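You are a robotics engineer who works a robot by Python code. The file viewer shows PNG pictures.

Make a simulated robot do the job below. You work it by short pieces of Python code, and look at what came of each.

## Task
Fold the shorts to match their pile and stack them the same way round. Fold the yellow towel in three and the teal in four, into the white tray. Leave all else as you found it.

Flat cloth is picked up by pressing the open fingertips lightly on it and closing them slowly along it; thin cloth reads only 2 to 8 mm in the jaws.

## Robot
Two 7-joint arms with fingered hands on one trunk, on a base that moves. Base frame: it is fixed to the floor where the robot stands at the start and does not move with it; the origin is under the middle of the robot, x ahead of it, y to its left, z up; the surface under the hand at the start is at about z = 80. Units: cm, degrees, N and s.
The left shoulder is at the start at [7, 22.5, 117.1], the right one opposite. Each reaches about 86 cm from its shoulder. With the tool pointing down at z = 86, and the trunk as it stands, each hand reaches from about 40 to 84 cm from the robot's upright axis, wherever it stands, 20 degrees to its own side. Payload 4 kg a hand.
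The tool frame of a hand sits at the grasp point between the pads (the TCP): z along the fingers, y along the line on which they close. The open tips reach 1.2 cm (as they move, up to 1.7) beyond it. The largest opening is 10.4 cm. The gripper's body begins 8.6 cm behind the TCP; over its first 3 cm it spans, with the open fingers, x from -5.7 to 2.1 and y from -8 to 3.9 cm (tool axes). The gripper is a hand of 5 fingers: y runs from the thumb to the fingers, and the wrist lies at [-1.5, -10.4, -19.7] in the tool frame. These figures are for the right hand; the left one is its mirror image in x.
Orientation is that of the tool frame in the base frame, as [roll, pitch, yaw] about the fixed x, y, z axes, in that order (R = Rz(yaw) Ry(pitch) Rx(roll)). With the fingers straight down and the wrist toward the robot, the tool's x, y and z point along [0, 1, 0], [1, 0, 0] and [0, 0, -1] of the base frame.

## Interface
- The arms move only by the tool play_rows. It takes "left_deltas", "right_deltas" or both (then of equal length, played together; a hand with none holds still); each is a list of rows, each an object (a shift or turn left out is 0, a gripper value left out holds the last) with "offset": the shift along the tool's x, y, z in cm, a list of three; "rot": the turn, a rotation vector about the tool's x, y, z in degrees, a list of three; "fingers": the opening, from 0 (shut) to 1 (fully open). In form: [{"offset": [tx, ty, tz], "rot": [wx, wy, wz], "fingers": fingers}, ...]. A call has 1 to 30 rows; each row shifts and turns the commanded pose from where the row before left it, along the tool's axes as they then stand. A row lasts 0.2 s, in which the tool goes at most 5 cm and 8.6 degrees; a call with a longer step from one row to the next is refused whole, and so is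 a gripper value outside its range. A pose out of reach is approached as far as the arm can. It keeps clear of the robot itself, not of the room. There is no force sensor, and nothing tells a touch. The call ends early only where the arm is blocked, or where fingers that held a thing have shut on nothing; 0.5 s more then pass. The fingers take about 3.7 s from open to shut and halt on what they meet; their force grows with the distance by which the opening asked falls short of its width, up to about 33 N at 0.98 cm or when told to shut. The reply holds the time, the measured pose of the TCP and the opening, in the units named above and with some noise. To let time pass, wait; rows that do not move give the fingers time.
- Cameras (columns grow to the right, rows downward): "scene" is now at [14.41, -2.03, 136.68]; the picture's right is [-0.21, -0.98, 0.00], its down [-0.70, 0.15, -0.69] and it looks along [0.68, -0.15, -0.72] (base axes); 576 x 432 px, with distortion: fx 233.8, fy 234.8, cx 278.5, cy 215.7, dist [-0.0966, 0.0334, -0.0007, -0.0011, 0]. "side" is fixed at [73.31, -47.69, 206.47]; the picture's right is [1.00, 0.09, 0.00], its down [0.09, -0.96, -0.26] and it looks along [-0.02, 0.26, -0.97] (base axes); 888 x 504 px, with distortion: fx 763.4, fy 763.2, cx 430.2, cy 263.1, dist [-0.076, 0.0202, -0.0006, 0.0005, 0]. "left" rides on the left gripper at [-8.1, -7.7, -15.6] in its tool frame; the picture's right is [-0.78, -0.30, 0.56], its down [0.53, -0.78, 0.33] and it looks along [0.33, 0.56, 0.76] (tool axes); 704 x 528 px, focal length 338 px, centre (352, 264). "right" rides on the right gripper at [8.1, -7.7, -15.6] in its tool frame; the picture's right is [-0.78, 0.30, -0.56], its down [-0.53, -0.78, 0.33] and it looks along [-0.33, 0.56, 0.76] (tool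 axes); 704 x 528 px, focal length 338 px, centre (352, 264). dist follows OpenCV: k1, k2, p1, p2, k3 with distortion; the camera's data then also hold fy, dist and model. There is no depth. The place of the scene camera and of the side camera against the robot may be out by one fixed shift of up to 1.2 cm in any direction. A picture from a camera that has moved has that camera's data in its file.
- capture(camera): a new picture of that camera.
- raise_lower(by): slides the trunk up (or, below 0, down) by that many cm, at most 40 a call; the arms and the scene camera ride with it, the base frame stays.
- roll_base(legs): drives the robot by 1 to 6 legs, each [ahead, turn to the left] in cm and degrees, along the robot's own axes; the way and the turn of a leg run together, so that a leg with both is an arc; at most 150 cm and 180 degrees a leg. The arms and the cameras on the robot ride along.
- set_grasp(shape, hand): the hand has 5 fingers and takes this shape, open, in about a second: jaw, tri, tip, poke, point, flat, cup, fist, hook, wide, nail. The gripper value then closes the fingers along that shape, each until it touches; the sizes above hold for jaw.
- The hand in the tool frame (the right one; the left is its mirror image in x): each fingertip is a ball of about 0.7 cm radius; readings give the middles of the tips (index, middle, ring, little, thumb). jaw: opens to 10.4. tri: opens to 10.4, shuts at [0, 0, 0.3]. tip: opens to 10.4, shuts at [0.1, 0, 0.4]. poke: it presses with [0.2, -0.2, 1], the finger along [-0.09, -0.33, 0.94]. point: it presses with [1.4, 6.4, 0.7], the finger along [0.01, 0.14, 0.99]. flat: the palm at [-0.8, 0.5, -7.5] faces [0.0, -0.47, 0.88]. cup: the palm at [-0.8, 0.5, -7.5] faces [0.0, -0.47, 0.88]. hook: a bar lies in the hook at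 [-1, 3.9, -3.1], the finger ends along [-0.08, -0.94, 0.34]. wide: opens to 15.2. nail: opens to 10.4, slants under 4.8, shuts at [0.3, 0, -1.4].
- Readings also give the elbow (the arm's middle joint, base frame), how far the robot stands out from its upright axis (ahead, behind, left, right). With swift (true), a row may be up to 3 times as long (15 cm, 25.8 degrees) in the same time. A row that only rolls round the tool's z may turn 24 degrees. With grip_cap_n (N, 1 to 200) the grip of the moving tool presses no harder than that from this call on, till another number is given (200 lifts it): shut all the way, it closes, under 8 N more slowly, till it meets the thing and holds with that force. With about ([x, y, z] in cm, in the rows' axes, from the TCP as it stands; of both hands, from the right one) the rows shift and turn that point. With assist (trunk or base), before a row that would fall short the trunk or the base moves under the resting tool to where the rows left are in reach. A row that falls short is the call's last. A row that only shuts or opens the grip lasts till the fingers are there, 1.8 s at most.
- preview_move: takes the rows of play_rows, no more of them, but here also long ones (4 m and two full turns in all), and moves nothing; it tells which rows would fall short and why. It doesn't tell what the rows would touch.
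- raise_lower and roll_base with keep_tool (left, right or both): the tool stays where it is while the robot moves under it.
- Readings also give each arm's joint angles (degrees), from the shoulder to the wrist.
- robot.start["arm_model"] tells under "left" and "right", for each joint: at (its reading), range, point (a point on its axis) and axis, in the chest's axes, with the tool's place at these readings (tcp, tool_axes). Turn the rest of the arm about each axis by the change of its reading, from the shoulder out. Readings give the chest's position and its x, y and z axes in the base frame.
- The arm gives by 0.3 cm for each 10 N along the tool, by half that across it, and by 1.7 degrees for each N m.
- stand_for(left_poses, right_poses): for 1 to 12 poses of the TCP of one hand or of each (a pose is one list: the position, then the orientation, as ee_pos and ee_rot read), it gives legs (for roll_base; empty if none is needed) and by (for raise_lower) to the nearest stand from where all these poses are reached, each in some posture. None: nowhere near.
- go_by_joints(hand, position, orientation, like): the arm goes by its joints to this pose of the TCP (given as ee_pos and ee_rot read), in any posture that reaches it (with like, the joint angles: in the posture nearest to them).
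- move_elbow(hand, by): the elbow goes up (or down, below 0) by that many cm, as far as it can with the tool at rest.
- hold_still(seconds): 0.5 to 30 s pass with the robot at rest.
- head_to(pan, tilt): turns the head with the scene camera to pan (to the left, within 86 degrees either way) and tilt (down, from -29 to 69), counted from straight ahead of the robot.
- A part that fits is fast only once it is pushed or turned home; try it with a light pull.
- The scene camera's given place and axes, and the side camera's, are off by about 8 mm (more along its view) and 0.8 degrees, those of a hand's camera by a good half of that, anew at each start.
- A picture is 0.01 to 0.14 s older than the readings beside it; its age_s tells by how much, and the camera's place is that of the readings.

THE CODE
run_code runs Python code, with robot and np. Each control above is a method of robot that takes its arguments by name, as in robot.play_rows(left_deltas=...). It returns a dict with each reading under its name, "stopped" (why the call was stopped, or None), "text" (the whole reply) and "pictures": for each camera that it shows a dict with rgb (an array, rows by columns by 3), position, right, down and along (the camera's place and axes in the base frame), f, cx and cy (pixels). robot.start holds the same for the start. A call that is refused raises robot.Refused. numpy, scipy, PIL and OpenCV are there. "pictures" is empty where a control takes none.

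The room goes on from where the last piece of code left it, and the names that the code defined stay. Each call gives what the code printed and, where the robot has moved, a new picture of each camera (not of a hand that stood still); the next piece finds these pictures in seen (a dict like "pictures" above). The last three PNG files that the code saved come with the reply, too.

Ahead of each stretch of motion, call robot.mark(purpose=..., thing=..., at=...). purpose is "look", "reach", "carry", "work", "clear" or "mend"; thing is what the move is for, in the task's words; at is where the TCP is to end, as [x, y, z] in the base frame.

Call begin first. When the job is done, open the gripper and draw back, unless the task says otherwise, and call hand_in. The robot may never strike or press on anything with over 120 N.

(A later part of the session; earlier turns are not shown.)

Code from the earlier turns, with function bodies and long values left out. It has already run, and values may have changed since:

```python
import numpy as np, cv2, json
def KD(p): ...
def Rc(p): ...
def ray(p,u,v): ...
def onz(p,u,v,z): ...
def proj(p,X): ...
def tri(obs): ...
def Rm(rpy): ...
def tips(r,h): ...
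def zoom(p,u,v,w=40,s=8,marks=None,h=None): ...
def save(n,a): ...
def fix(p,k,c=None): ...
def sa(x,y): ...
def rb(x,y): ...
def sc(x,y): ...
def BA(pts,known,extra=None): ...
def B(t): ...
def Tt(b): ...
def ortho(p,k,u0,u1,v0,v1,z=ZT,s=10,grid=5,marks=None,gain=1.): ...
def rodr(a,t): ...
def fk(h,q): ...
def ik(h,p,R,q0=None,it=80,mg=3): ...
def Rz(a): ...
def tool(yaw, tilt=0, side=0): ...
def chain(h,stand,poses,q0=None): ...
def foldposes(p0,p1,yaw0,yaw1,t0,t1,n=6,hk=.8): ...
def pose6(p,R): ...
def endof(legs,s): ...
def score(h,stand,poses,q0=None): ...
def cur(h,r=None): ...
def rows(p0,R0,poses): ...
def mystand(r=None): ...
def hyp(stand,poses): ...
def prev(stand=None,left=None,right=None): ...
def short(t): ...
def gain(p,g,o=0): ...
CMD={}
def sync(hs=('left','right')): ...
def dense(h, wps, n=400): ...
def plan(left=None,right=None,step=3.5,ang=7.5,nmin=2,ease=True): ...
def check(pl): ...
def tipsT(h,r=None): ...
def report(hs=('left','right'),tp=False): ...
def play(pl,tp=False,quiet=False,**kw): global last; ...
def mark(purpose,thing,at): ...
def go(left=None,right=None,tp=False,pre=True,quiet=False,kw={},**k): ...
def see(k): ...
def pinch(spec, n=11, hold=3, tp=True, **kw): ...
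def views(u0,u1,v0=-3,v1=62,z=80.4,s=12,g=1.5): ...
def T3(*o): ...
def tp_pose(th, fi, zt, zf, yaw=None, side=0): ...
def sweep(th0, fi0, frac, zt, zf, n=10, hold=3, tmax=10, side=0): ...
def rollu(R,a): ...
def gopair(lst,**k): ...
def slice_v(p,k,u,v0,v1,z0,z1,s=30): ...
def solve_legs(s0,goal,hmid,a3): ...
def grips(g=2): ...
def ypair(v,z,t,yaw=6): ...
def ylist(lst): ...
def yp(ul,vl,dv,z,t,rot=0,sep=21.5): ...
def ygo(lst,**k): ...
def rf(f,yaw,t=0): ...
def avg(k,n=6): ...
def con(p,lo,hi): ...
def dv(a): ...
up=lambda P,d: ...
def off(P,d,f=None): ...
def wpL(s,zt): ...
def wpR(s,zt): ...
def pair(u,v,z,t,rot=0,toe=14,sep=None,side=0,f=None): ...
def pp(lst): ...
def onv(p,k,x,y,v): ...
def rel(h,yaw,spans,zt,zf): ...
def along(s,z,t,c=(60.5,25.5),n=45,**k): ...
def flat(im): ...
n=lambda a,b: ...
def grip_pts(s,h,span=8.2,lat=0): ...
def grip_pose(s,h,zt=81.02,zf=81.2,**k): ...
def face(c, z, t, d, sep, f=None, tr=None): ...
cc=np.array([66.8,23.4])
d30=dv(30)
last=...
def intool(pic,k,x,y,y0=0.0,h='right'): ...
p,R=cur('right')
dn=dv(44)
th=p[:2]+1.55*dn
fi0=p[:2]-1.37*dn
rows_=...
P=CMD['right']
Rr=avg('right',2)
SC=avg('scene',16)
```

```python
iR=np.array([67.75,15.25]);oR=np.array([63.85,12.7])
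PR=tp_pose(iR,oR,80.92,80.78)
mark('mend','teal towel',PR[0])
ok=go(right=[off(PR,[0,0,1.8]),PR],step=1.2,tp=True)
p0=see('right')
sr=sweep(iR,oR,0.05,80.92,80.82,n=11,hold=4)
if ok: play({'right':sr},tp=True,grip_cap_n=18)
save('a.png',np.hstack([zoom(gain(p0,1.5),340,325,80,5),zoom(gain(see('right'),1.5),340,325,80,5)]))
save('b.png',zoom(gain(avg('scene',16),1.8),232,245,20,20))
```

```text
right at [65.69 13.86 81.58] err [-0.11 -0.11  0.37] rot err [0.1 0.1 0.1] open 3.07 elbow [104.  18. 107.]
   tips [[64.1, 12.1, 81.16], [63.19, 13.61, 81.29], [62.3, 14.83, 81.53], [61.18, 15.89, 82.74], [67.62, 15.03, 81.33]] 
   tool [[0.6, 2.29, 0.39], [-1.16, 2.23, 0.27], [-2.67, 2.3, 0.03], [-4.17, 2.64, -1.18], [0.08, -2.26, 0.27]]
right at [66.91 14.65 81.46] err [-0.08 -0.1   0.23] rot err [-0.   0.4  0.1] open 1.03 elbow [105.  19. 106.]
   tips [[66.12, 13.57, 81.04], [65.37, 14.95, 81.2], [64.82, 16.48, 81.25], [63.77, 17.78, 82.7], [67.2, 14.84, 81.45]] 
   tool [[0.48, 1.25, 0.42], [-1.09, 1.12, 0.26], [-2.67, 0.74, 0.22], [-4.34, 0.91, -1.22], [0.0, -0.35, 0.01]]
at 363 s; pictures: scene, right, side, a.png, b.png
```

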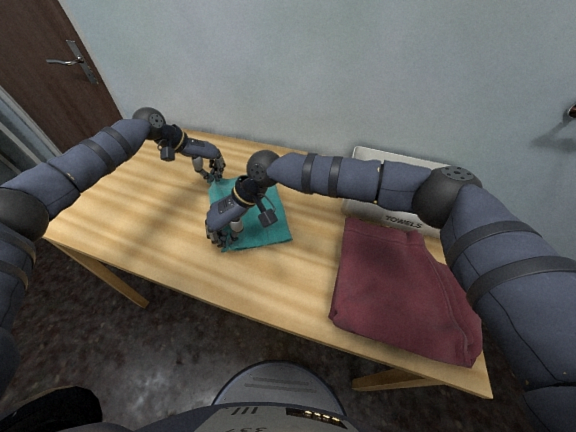

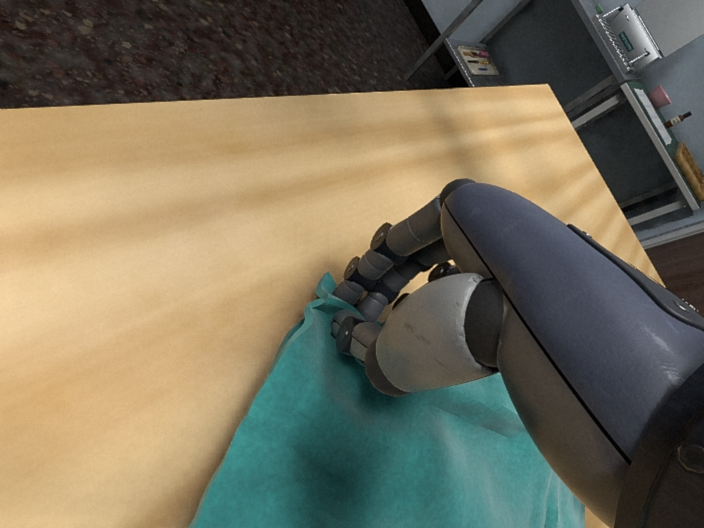

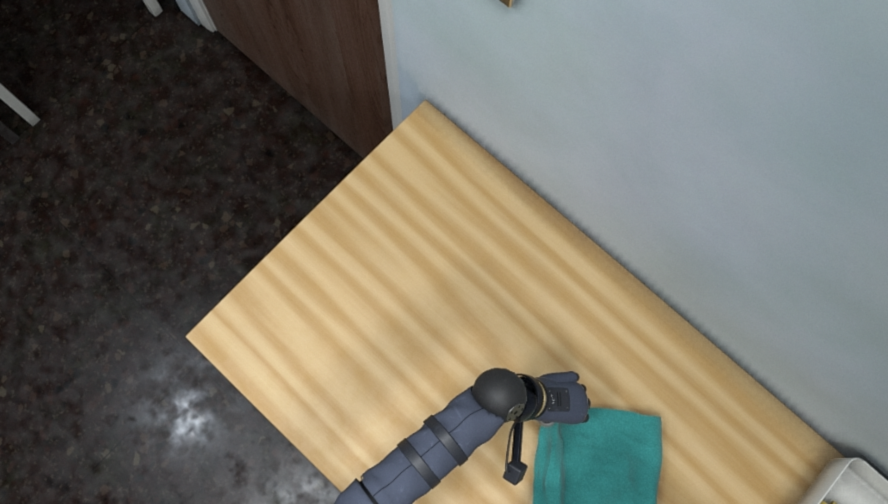

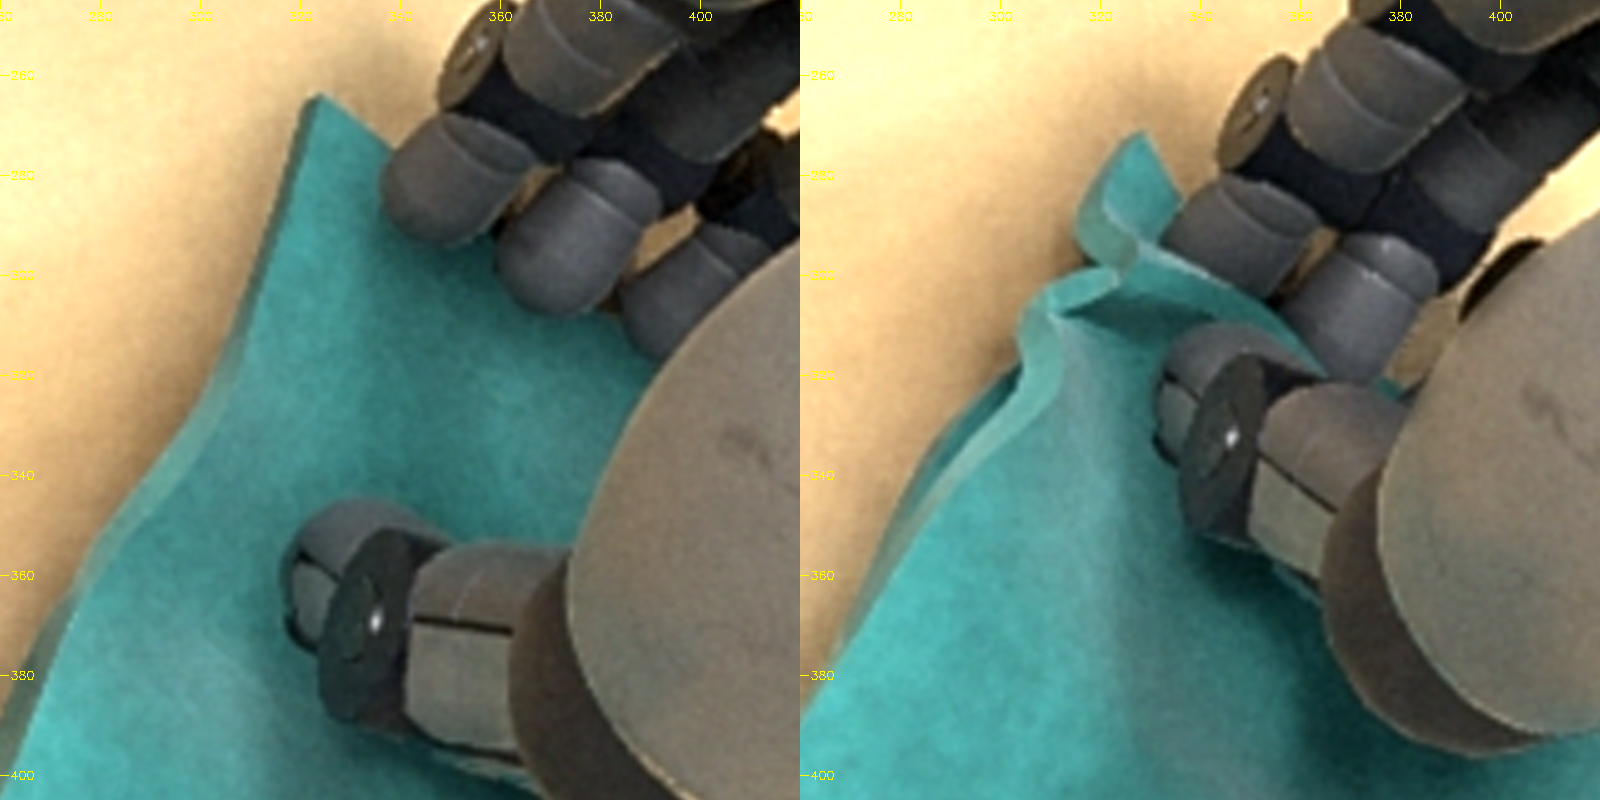

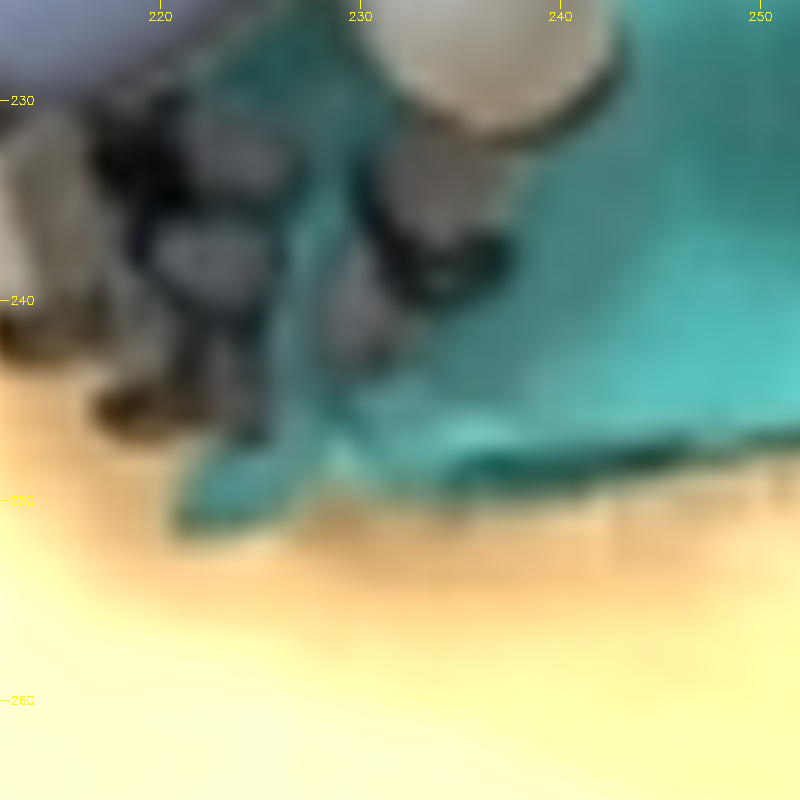

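```python
pR=CMD['right'][0];pL=CMD['left'][0]
SEPT=float(np.linalg.norm((pL-pR)[:2]));cM=(pL+pR)[:2]/2;print(SEPT,cM,np.degrees(np.arctan2(*(pL-pR)[1::-1]))-90)
mark('mend','teal towel',[*cM,95])
ok=play({'right':[(pR+[0,0,d],CMD['right'][1],None) for d in (0.15,0.3,0.45,0.7,1.2,2.0,2.8)]},tp=True,grip_cap_n=12)
if ok:
    l,r=face(cM+1.5*dv(36),96,10,36,SEPT-0.2)
    go(left=[l],right=[r],step=1.8,tp=True)
SC=avg('scene',6);save('a.png',zoom(gain(SC,1.7),240,190,70,8,h=60))
```

```text
21.842090199447696 [60.21148544 23.31611655] 38.35278659009373
right at [66.94 14.73 84.14] err [-0.05 -0.03  0.11] rot err [ 0.1  0.3 -0. ] open 0.77 elbow [106.  19. 108.]
   tips [[66.18, 13.51, 83.75], [65.51, 15.08, 83.95], [65.03, 16.69, 84.12], [64.06, 17.93, 85.38], [67.39, 14.75, 84.07]] 
   tool [[0.61, 1.3, 0.38], [-1.08, 1.0, 0.19], [-2.69, 0.52, 0.03], [-4.26, 0.65, -1.23], [0.23, -0.39, 0.07]]
left at [55.03 32.9  96.02] err [-0.03 -0.05  0.02] rot err [0.1 0.2 0.1] open 0.6 elbow [ 43.  -4. 108.]
   tips [[56.44, 33.27, 95.73], [55.35, 34.43, 95.85], [53.7, 35.44, 96.02], [52.89, 36.56, 97.32], [54.85, 32.48, 95.88]] 
   tool [[-0.53, 1.29, 0.52], [1.05, 1.11, 0.37], [2.84, 0.41, 0.08], [4.23, 0.64, -1.19], [-0.23, -0.41, 0.07]]
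right at [67.79 15.4  96.06] err [ 0.01 -0.04  0.06] rot err [-0.1 -0.2 -0.2] open 0.77 elbow [109.  20. 111.]
   tips [[67.06, 14.12, 95.91], [66.33, 15.68, 96.04], [65.8, 17.28, 96.11], [64.95, 18.61, 97.37], [68.18, 15.47, 95.98]] 
   tool [[0.61, 1.3, 0.38], [-1.08, 1.0, 0.19], [-2.69, 0.52, 0.03], [-4.26, 0.65, -1.23], [0.17, -0.36, 0.02]]
at 367 s; pictures: scene, right, left, side, a.png
```

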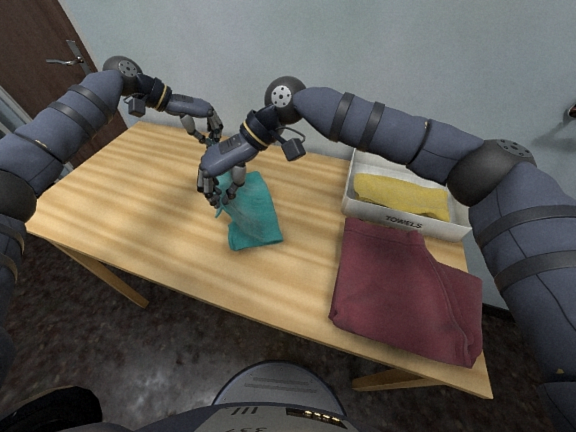

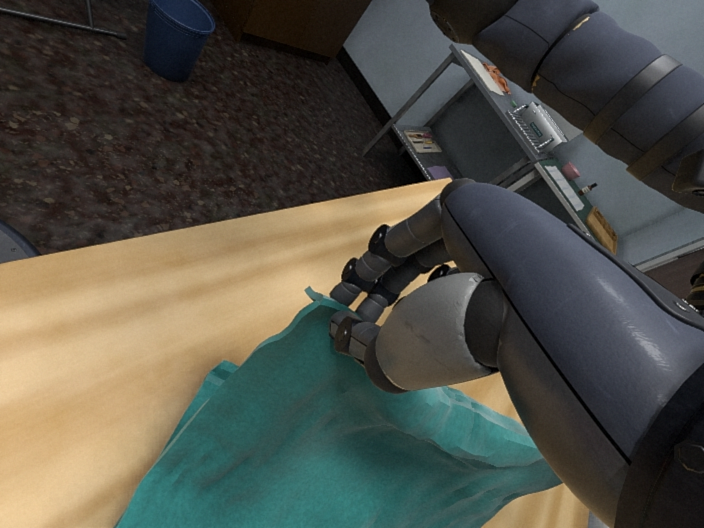

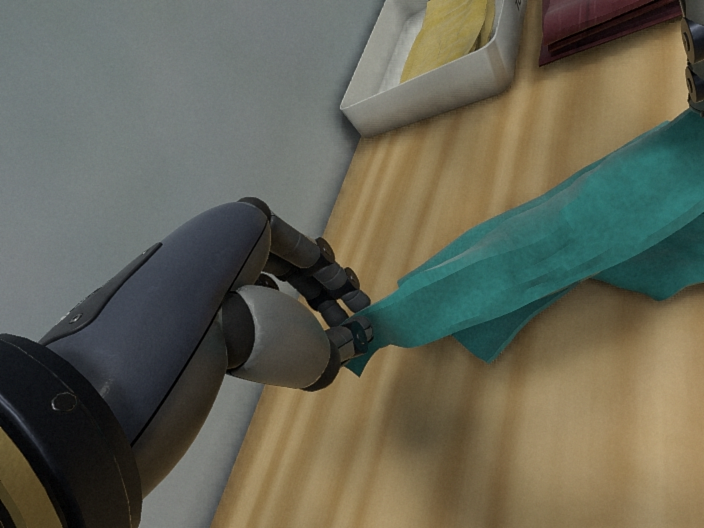

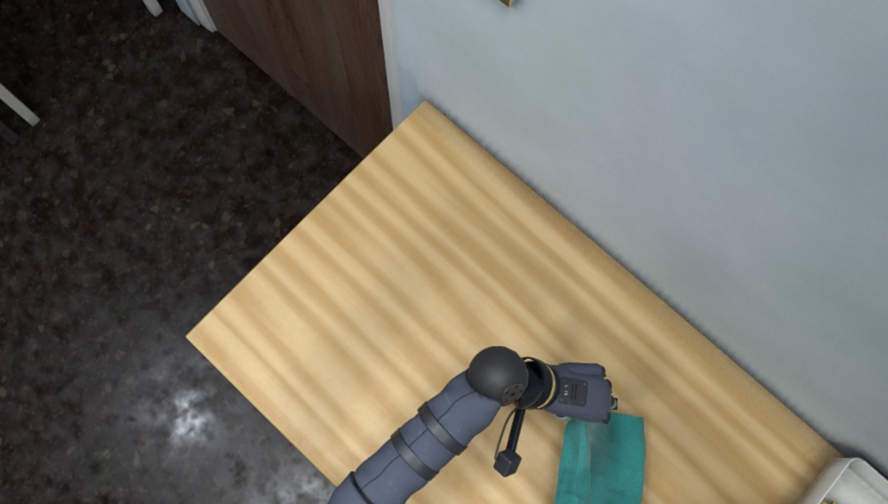

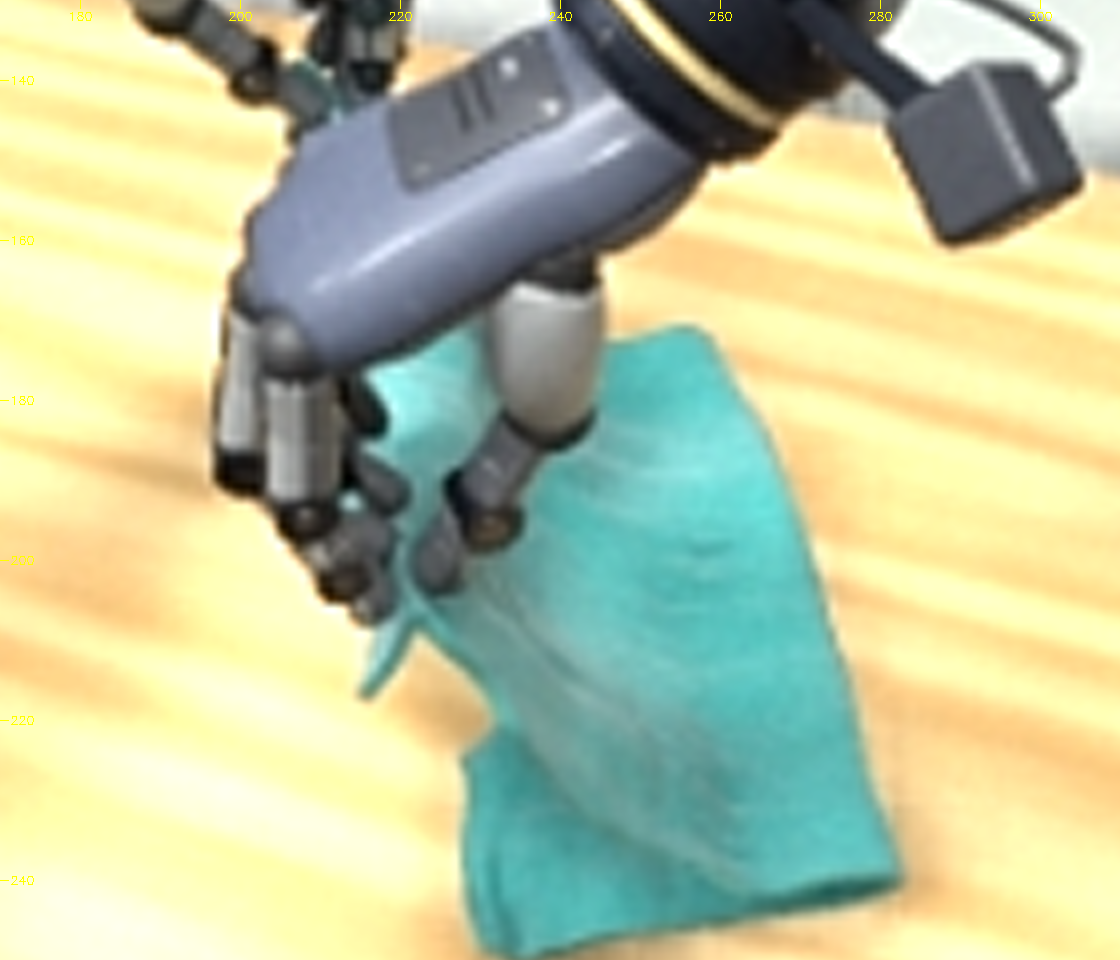

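```python
SEPT=21.7
lst=[face((60.5,22.5),108,20,33,SEPT),face(cc-11*d30,118,28,30,SEPT)]
mark('mend','teal towel',lst[-1][1][0])
go(**pp(lst),step=2.4)
print(last['left_joint angles'],last['right_joint angles'],mystand())
SC=avg('scene',6);save('a.png',zoom(gain(SC,1.7),190,160,110,5,h=120))
```

```text
left at [ 51.88  27.33 118.07] err [0.03 0.04 0.07] rot err [ 0.1 -0.2  0.2] open 0.6 elbow [ 41.  -6. 114.]
right at [ 62.73   8.54 118.06] err [0.03 0.04 0.06] rot err [-0.   0.2 -0.1] open 0.79 elbow [107.  19. 119.]
[91.0, 47.3, -51.0, 58.9, 125.2, -87.6, -50.9] [99.8, 6.2, -69.8, 83.0, 127.6, -53.3, -30.7] (np.float64(92.57193834979886), np.float64(-25.12443601097713), np.float64(103.71735248588044), np.float64(112.32))
at 374 s; pictures: scene, right, left, side, a.png
```

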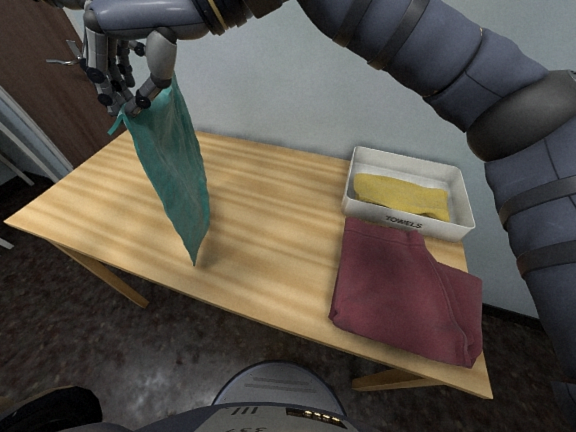

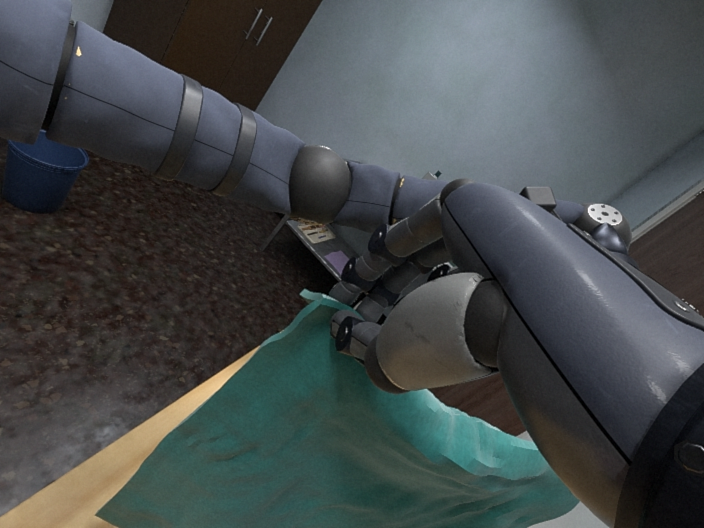

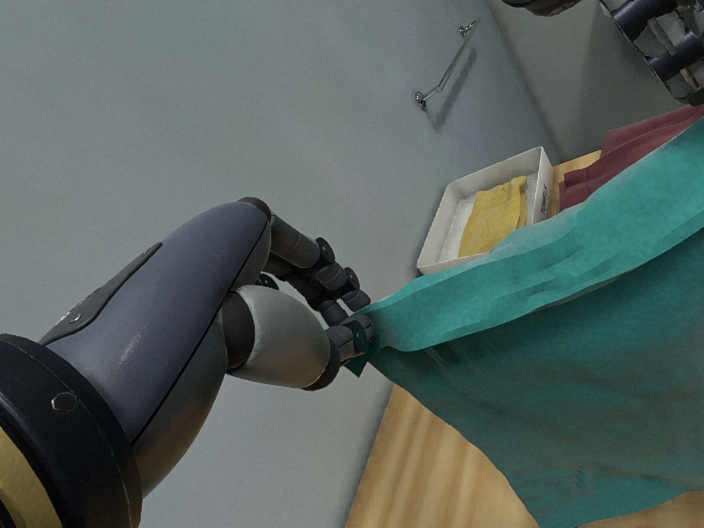

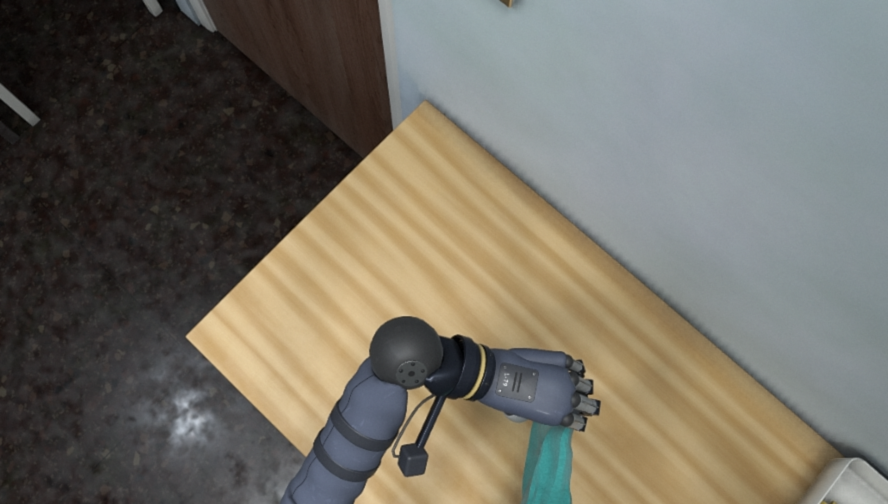

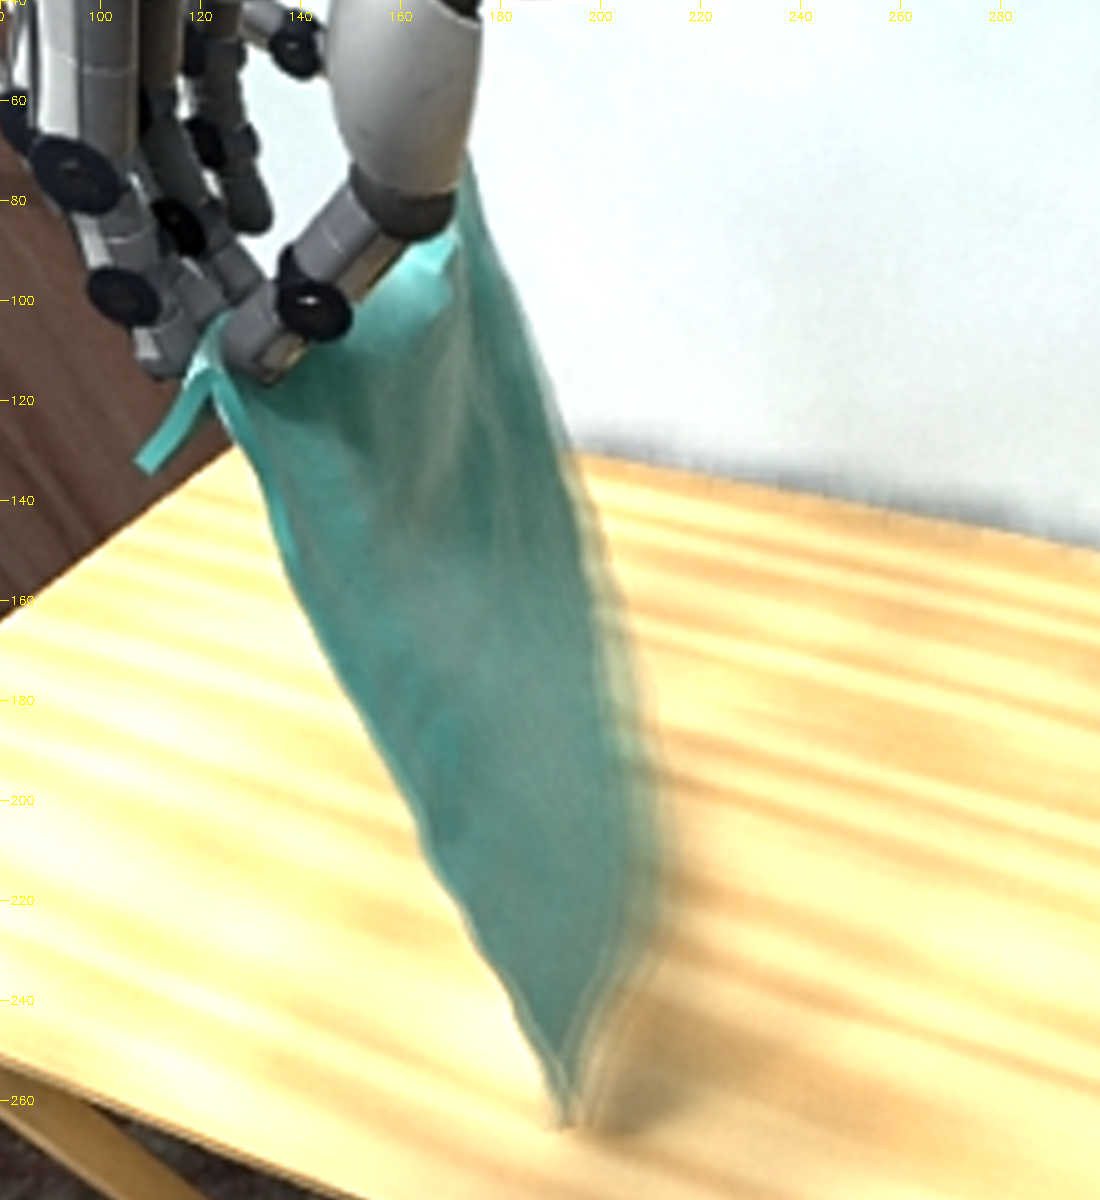

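```python
SC=see('scene');Rr=see('right');L=see('left')
save('a.png',np.hstack([zoom(gain(SC,1.7),195,245,35,10),zoom(gain(Rr,1.7),115,492,35,10)]))
save('b.png',np.hstack([zoom(gain(L,2.0),370,345,55,7),zoom(gain(Rr,2.0),330,320,55,7)]))
print('bottom near',T3((SC,'scene',194,266),(Rr,'right',96,515)))
print('top near corner',T3((SC,'scene',109,134),(Rr,'right',301,292)))
print([intool(L,'left',*xy,y0,'left').tolist() for xy in [(360,376),(385,347),(410,351)] for y0 in (-1,-2)])
```

```text
bottom near (array([62.62,  5.64, 82.23]), [0.11, 0.11])
top near corner (array([ 61.53,   5.48, 116.14]), [0.12, 0.12])
[[3.48, -1.0, 5.44], [1.81, -2.0, 2.39], [-0.19, -1.0, 2.85], [-1.34, -2.0, 0.17], [-0.56, -1.0, 5.73], [-1.65, -2.0, 2.63]]
at 375 s; pictures: a.png, b.png
```

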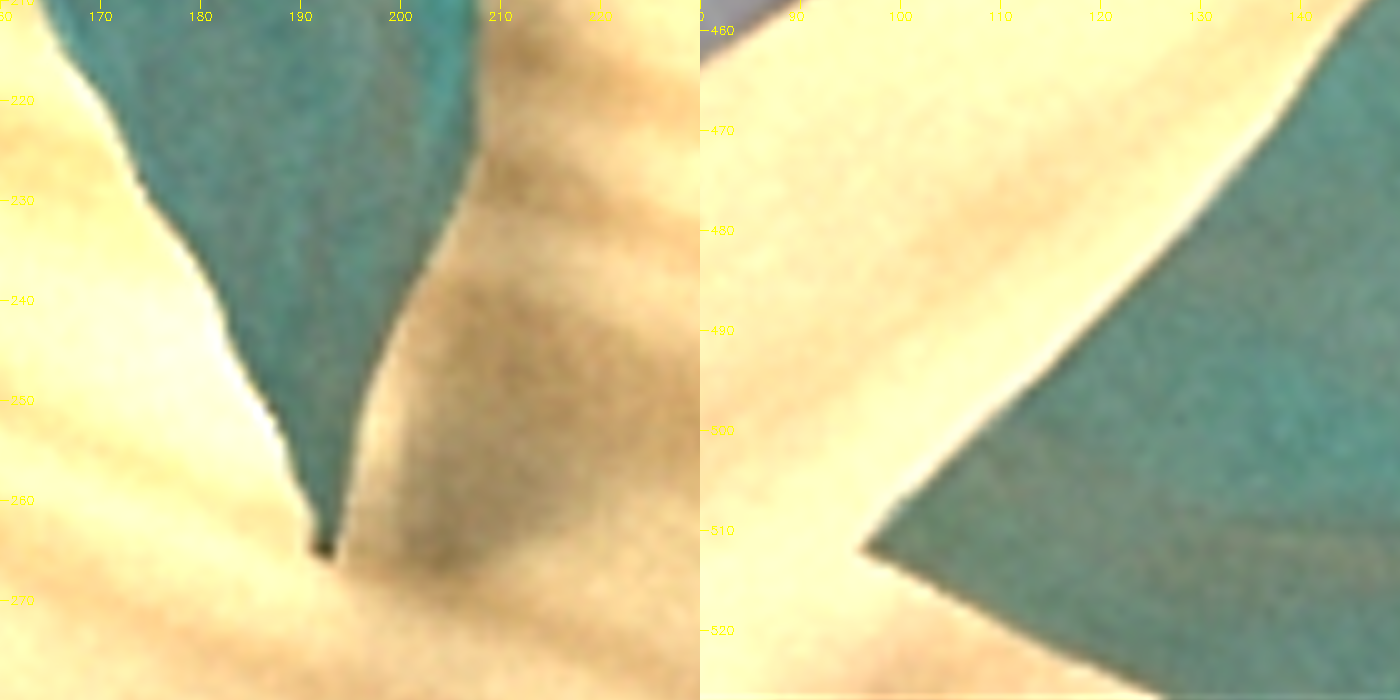

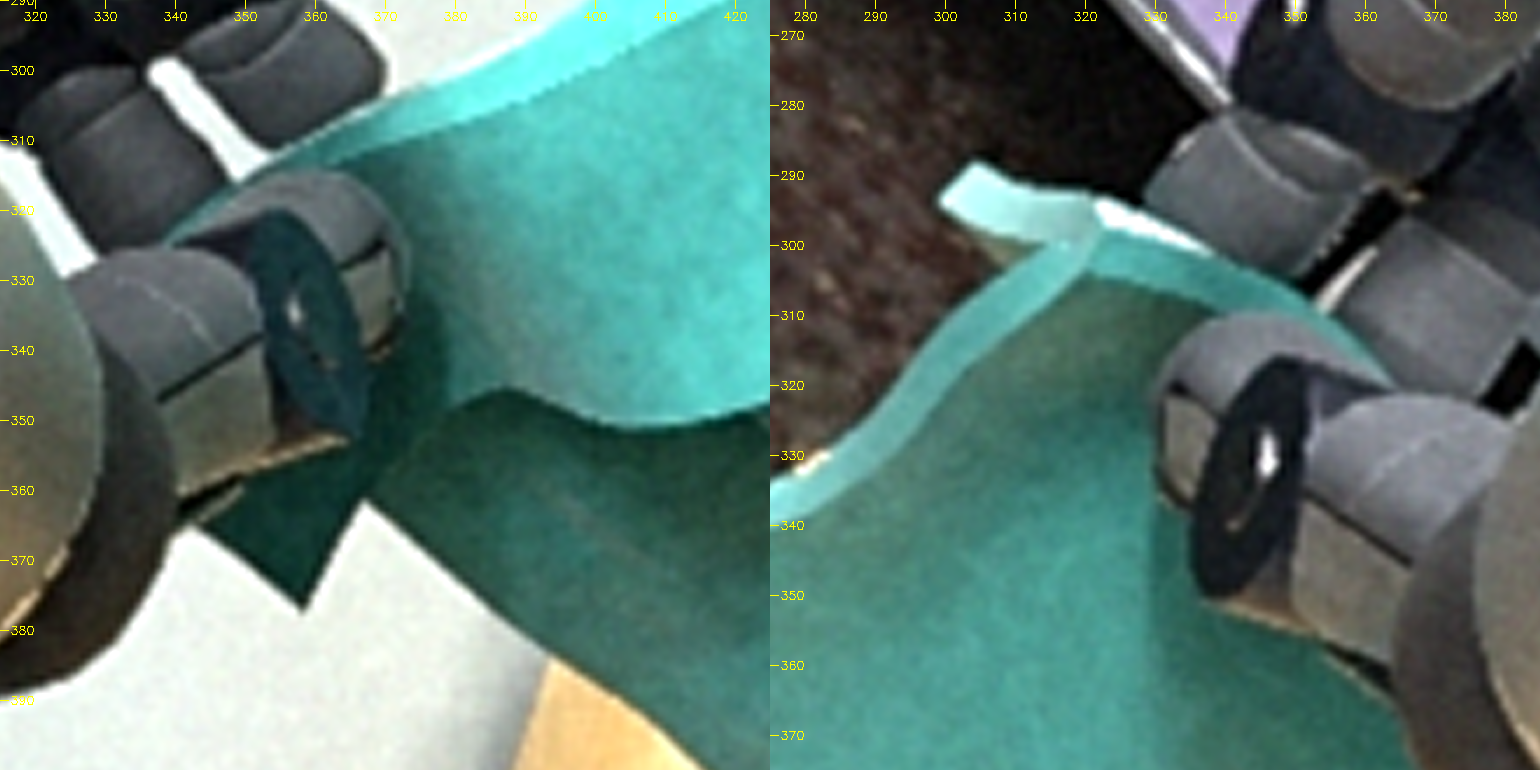

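```python
def fs(s,z,t,**k): return face(cc+s*d30,z,t,30,SEPT,**k)
lst=[fs(-9,116.1,27),fs(-5.5,114.0,25),fs(0,109.6,21),fs(6,103.5,16),fs(12.5,96.8,11)]
mark('work','teal towel',lst[-1][1][0])
go(**pp(lst),step=1.9)
SC=avg('scene',8);S=avg('side',3);L=avg('left',2);Rr=avg('right',2)
save('a.png',np.hstack([ortho(SC,'scene',45,92,0,48,80.4,19,gain=1.4),ortho(S,'side',45,92,0,48,80.4,19,gain=1.4)]))
save('b.png',zoom(gain(SC,1.7),250,215,70,8,h=65))
```

```text
left at [72.21 39.02 96.85] err [ 0.01 -0.03  0.05] rot err [ 0.1  0.  -0. ] open 0.58 elbow [ 51.   4. 108.]
right at [83.14 20.27 96.75] err [ 0.09  0.02 -0.05] rot err [-0.1  0.3 -0.1] open 0.79 elbow [124.  18. 110.]
at 379 s; pictures: scene, right, left, side, a.png, b.png
```

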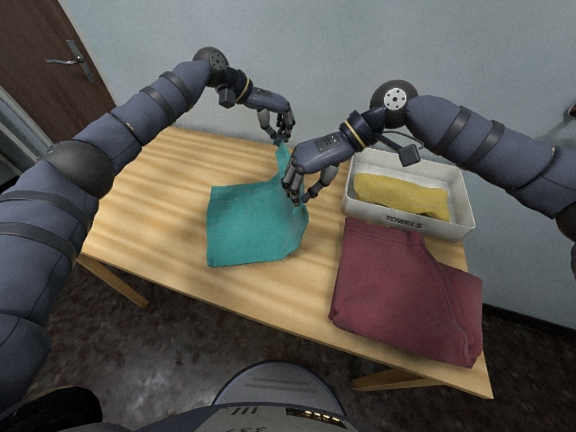

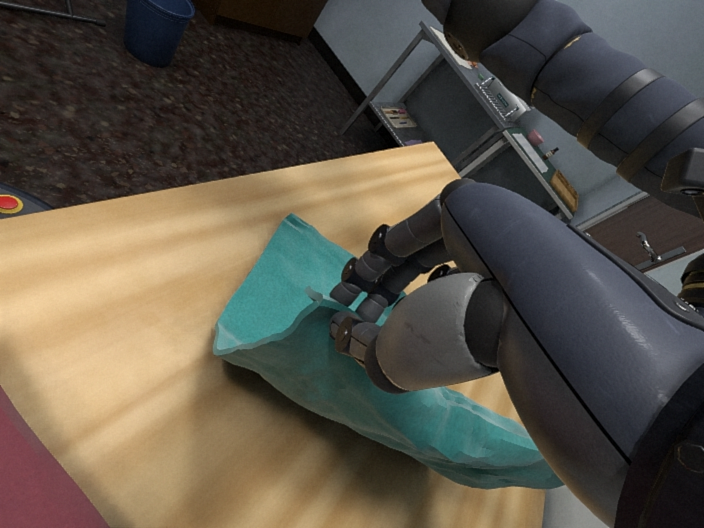

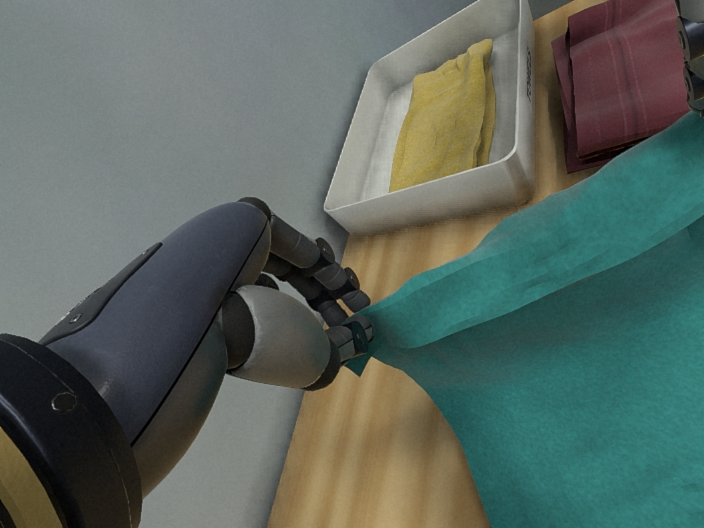

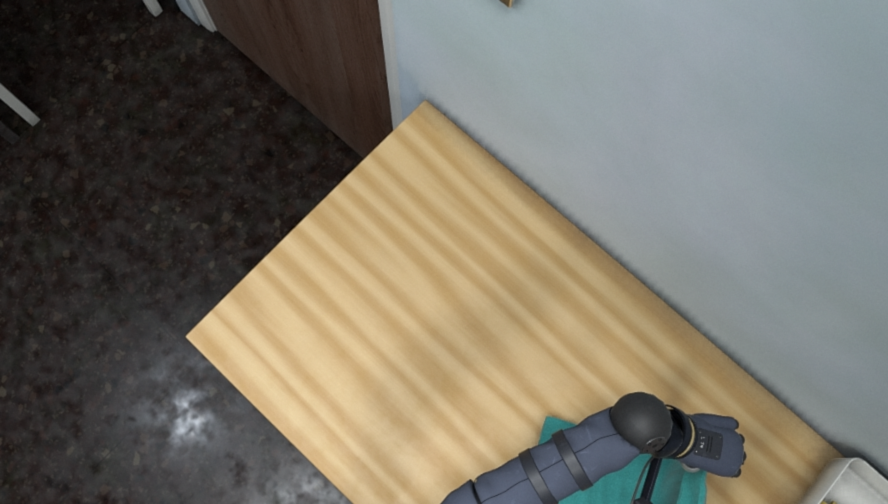

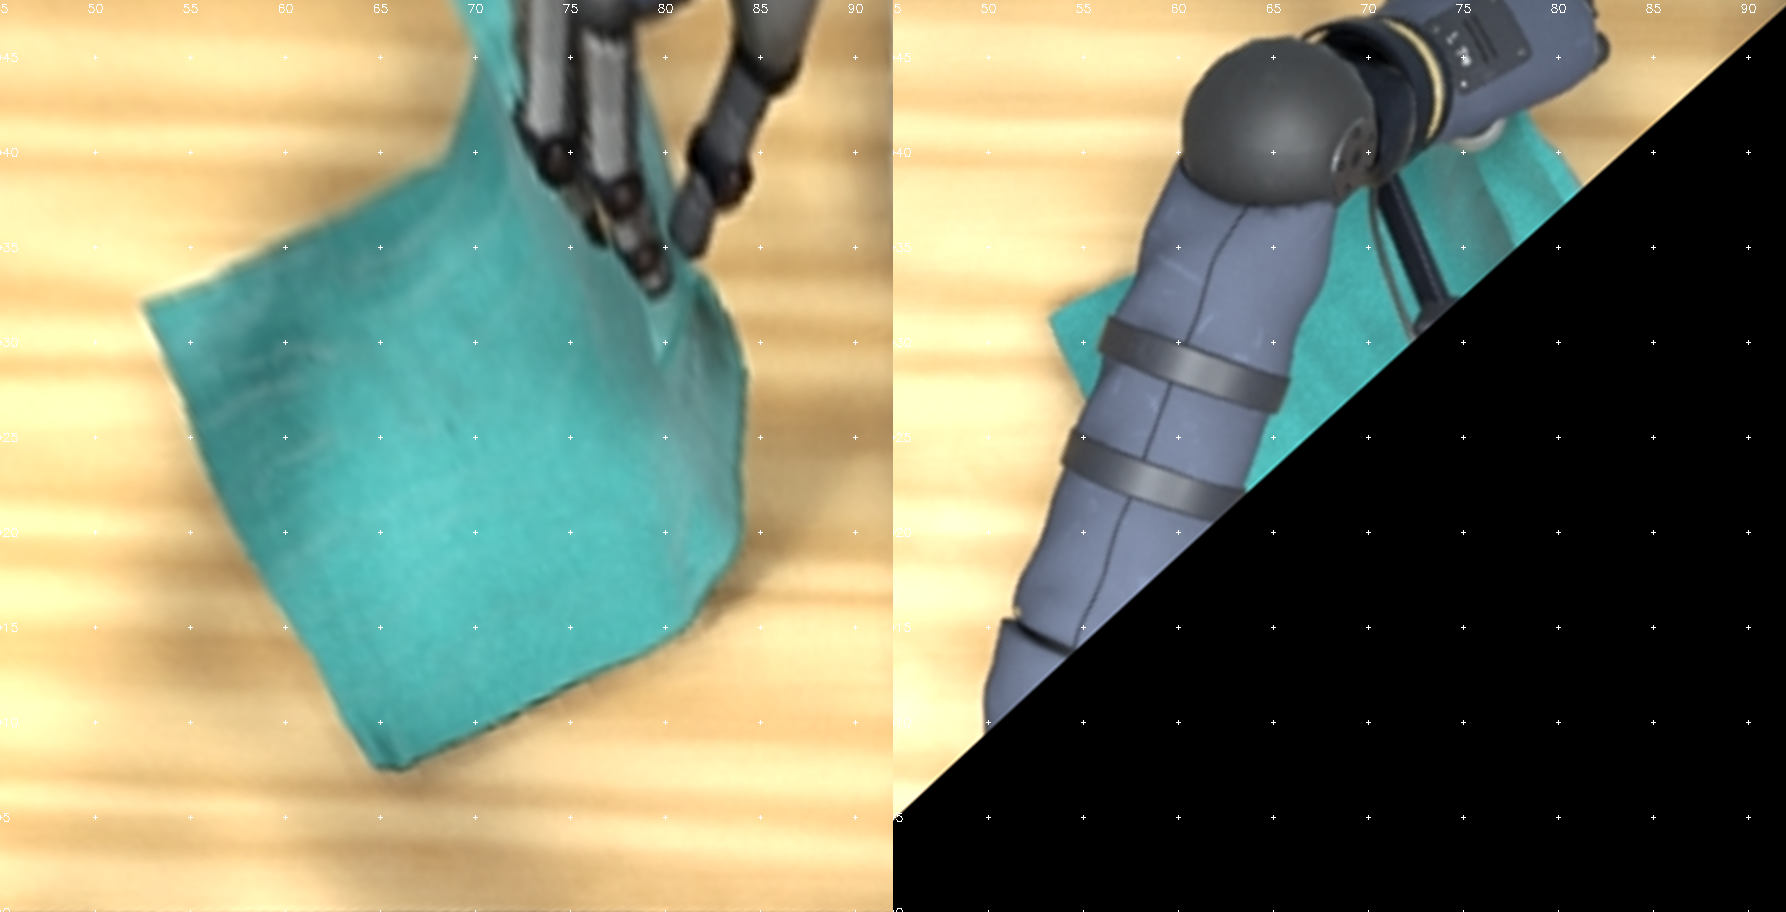

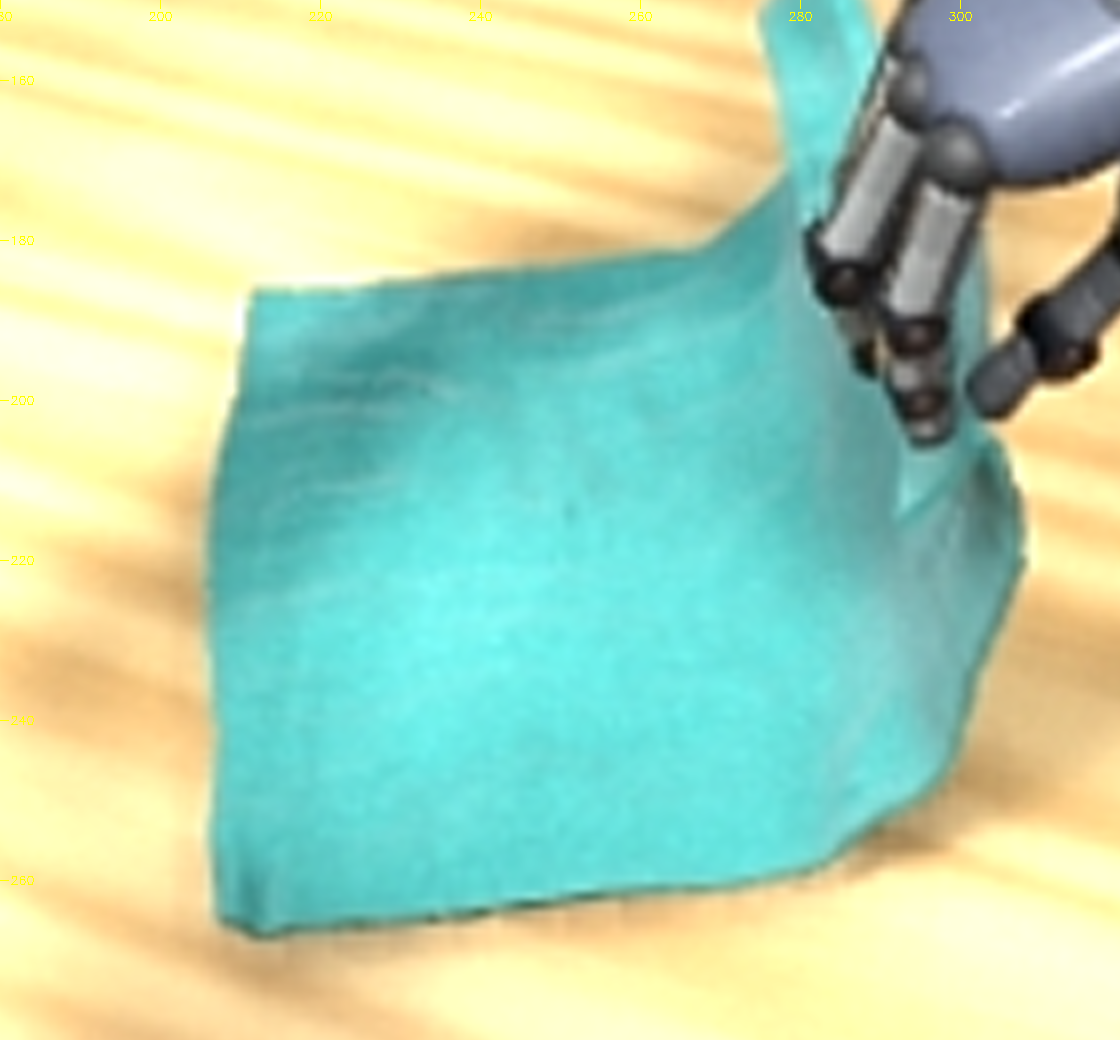

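```python
FL=np.array([58.0,30.0]);FR=np.array([66.6,10.2]);cF=(FL+FR)/2;d_=dv(25)
lst=[face(cF+11.5*d_,92.3,7,28,SEPT),face(cF+5.5*d_,88.3,3,25,SEPT),face(cF+1.2*d_,85.3,0,23.5,SEPT)]
mark('work','teal towel',[*FR,82])
go(**pp(lst),step=1.6)
SC=avg('scene',8);S=avg('side',3);L=avg('left',2);Rr=avg('right',2)
save('a.png',np.hstack([ortho(L,'left',46,82,2,40,80.4,24,gain=1.5),ortho(Rr,'right',46,82,2,40,80.4,24,gain=1.4)]))
save('b.png',zoom(gain(SC,1.7),240,220,70,8,h=65))
```

```text
left at [59.04 30.59 85.35] err [-0.02  0.03  0.05] rot err [ 0. -0. -0.] open 0.58 elbow [ 44.  -3. 105.]
right at [67.69 10.57 85.29] err [-0.02 -0.09 -0.01] rot err [-0.1  0.4  0.3] open 0.79 elbow [107.  19. 109.]
at 383 s; pictures: scene, right, left, side, a.png, b.png
```

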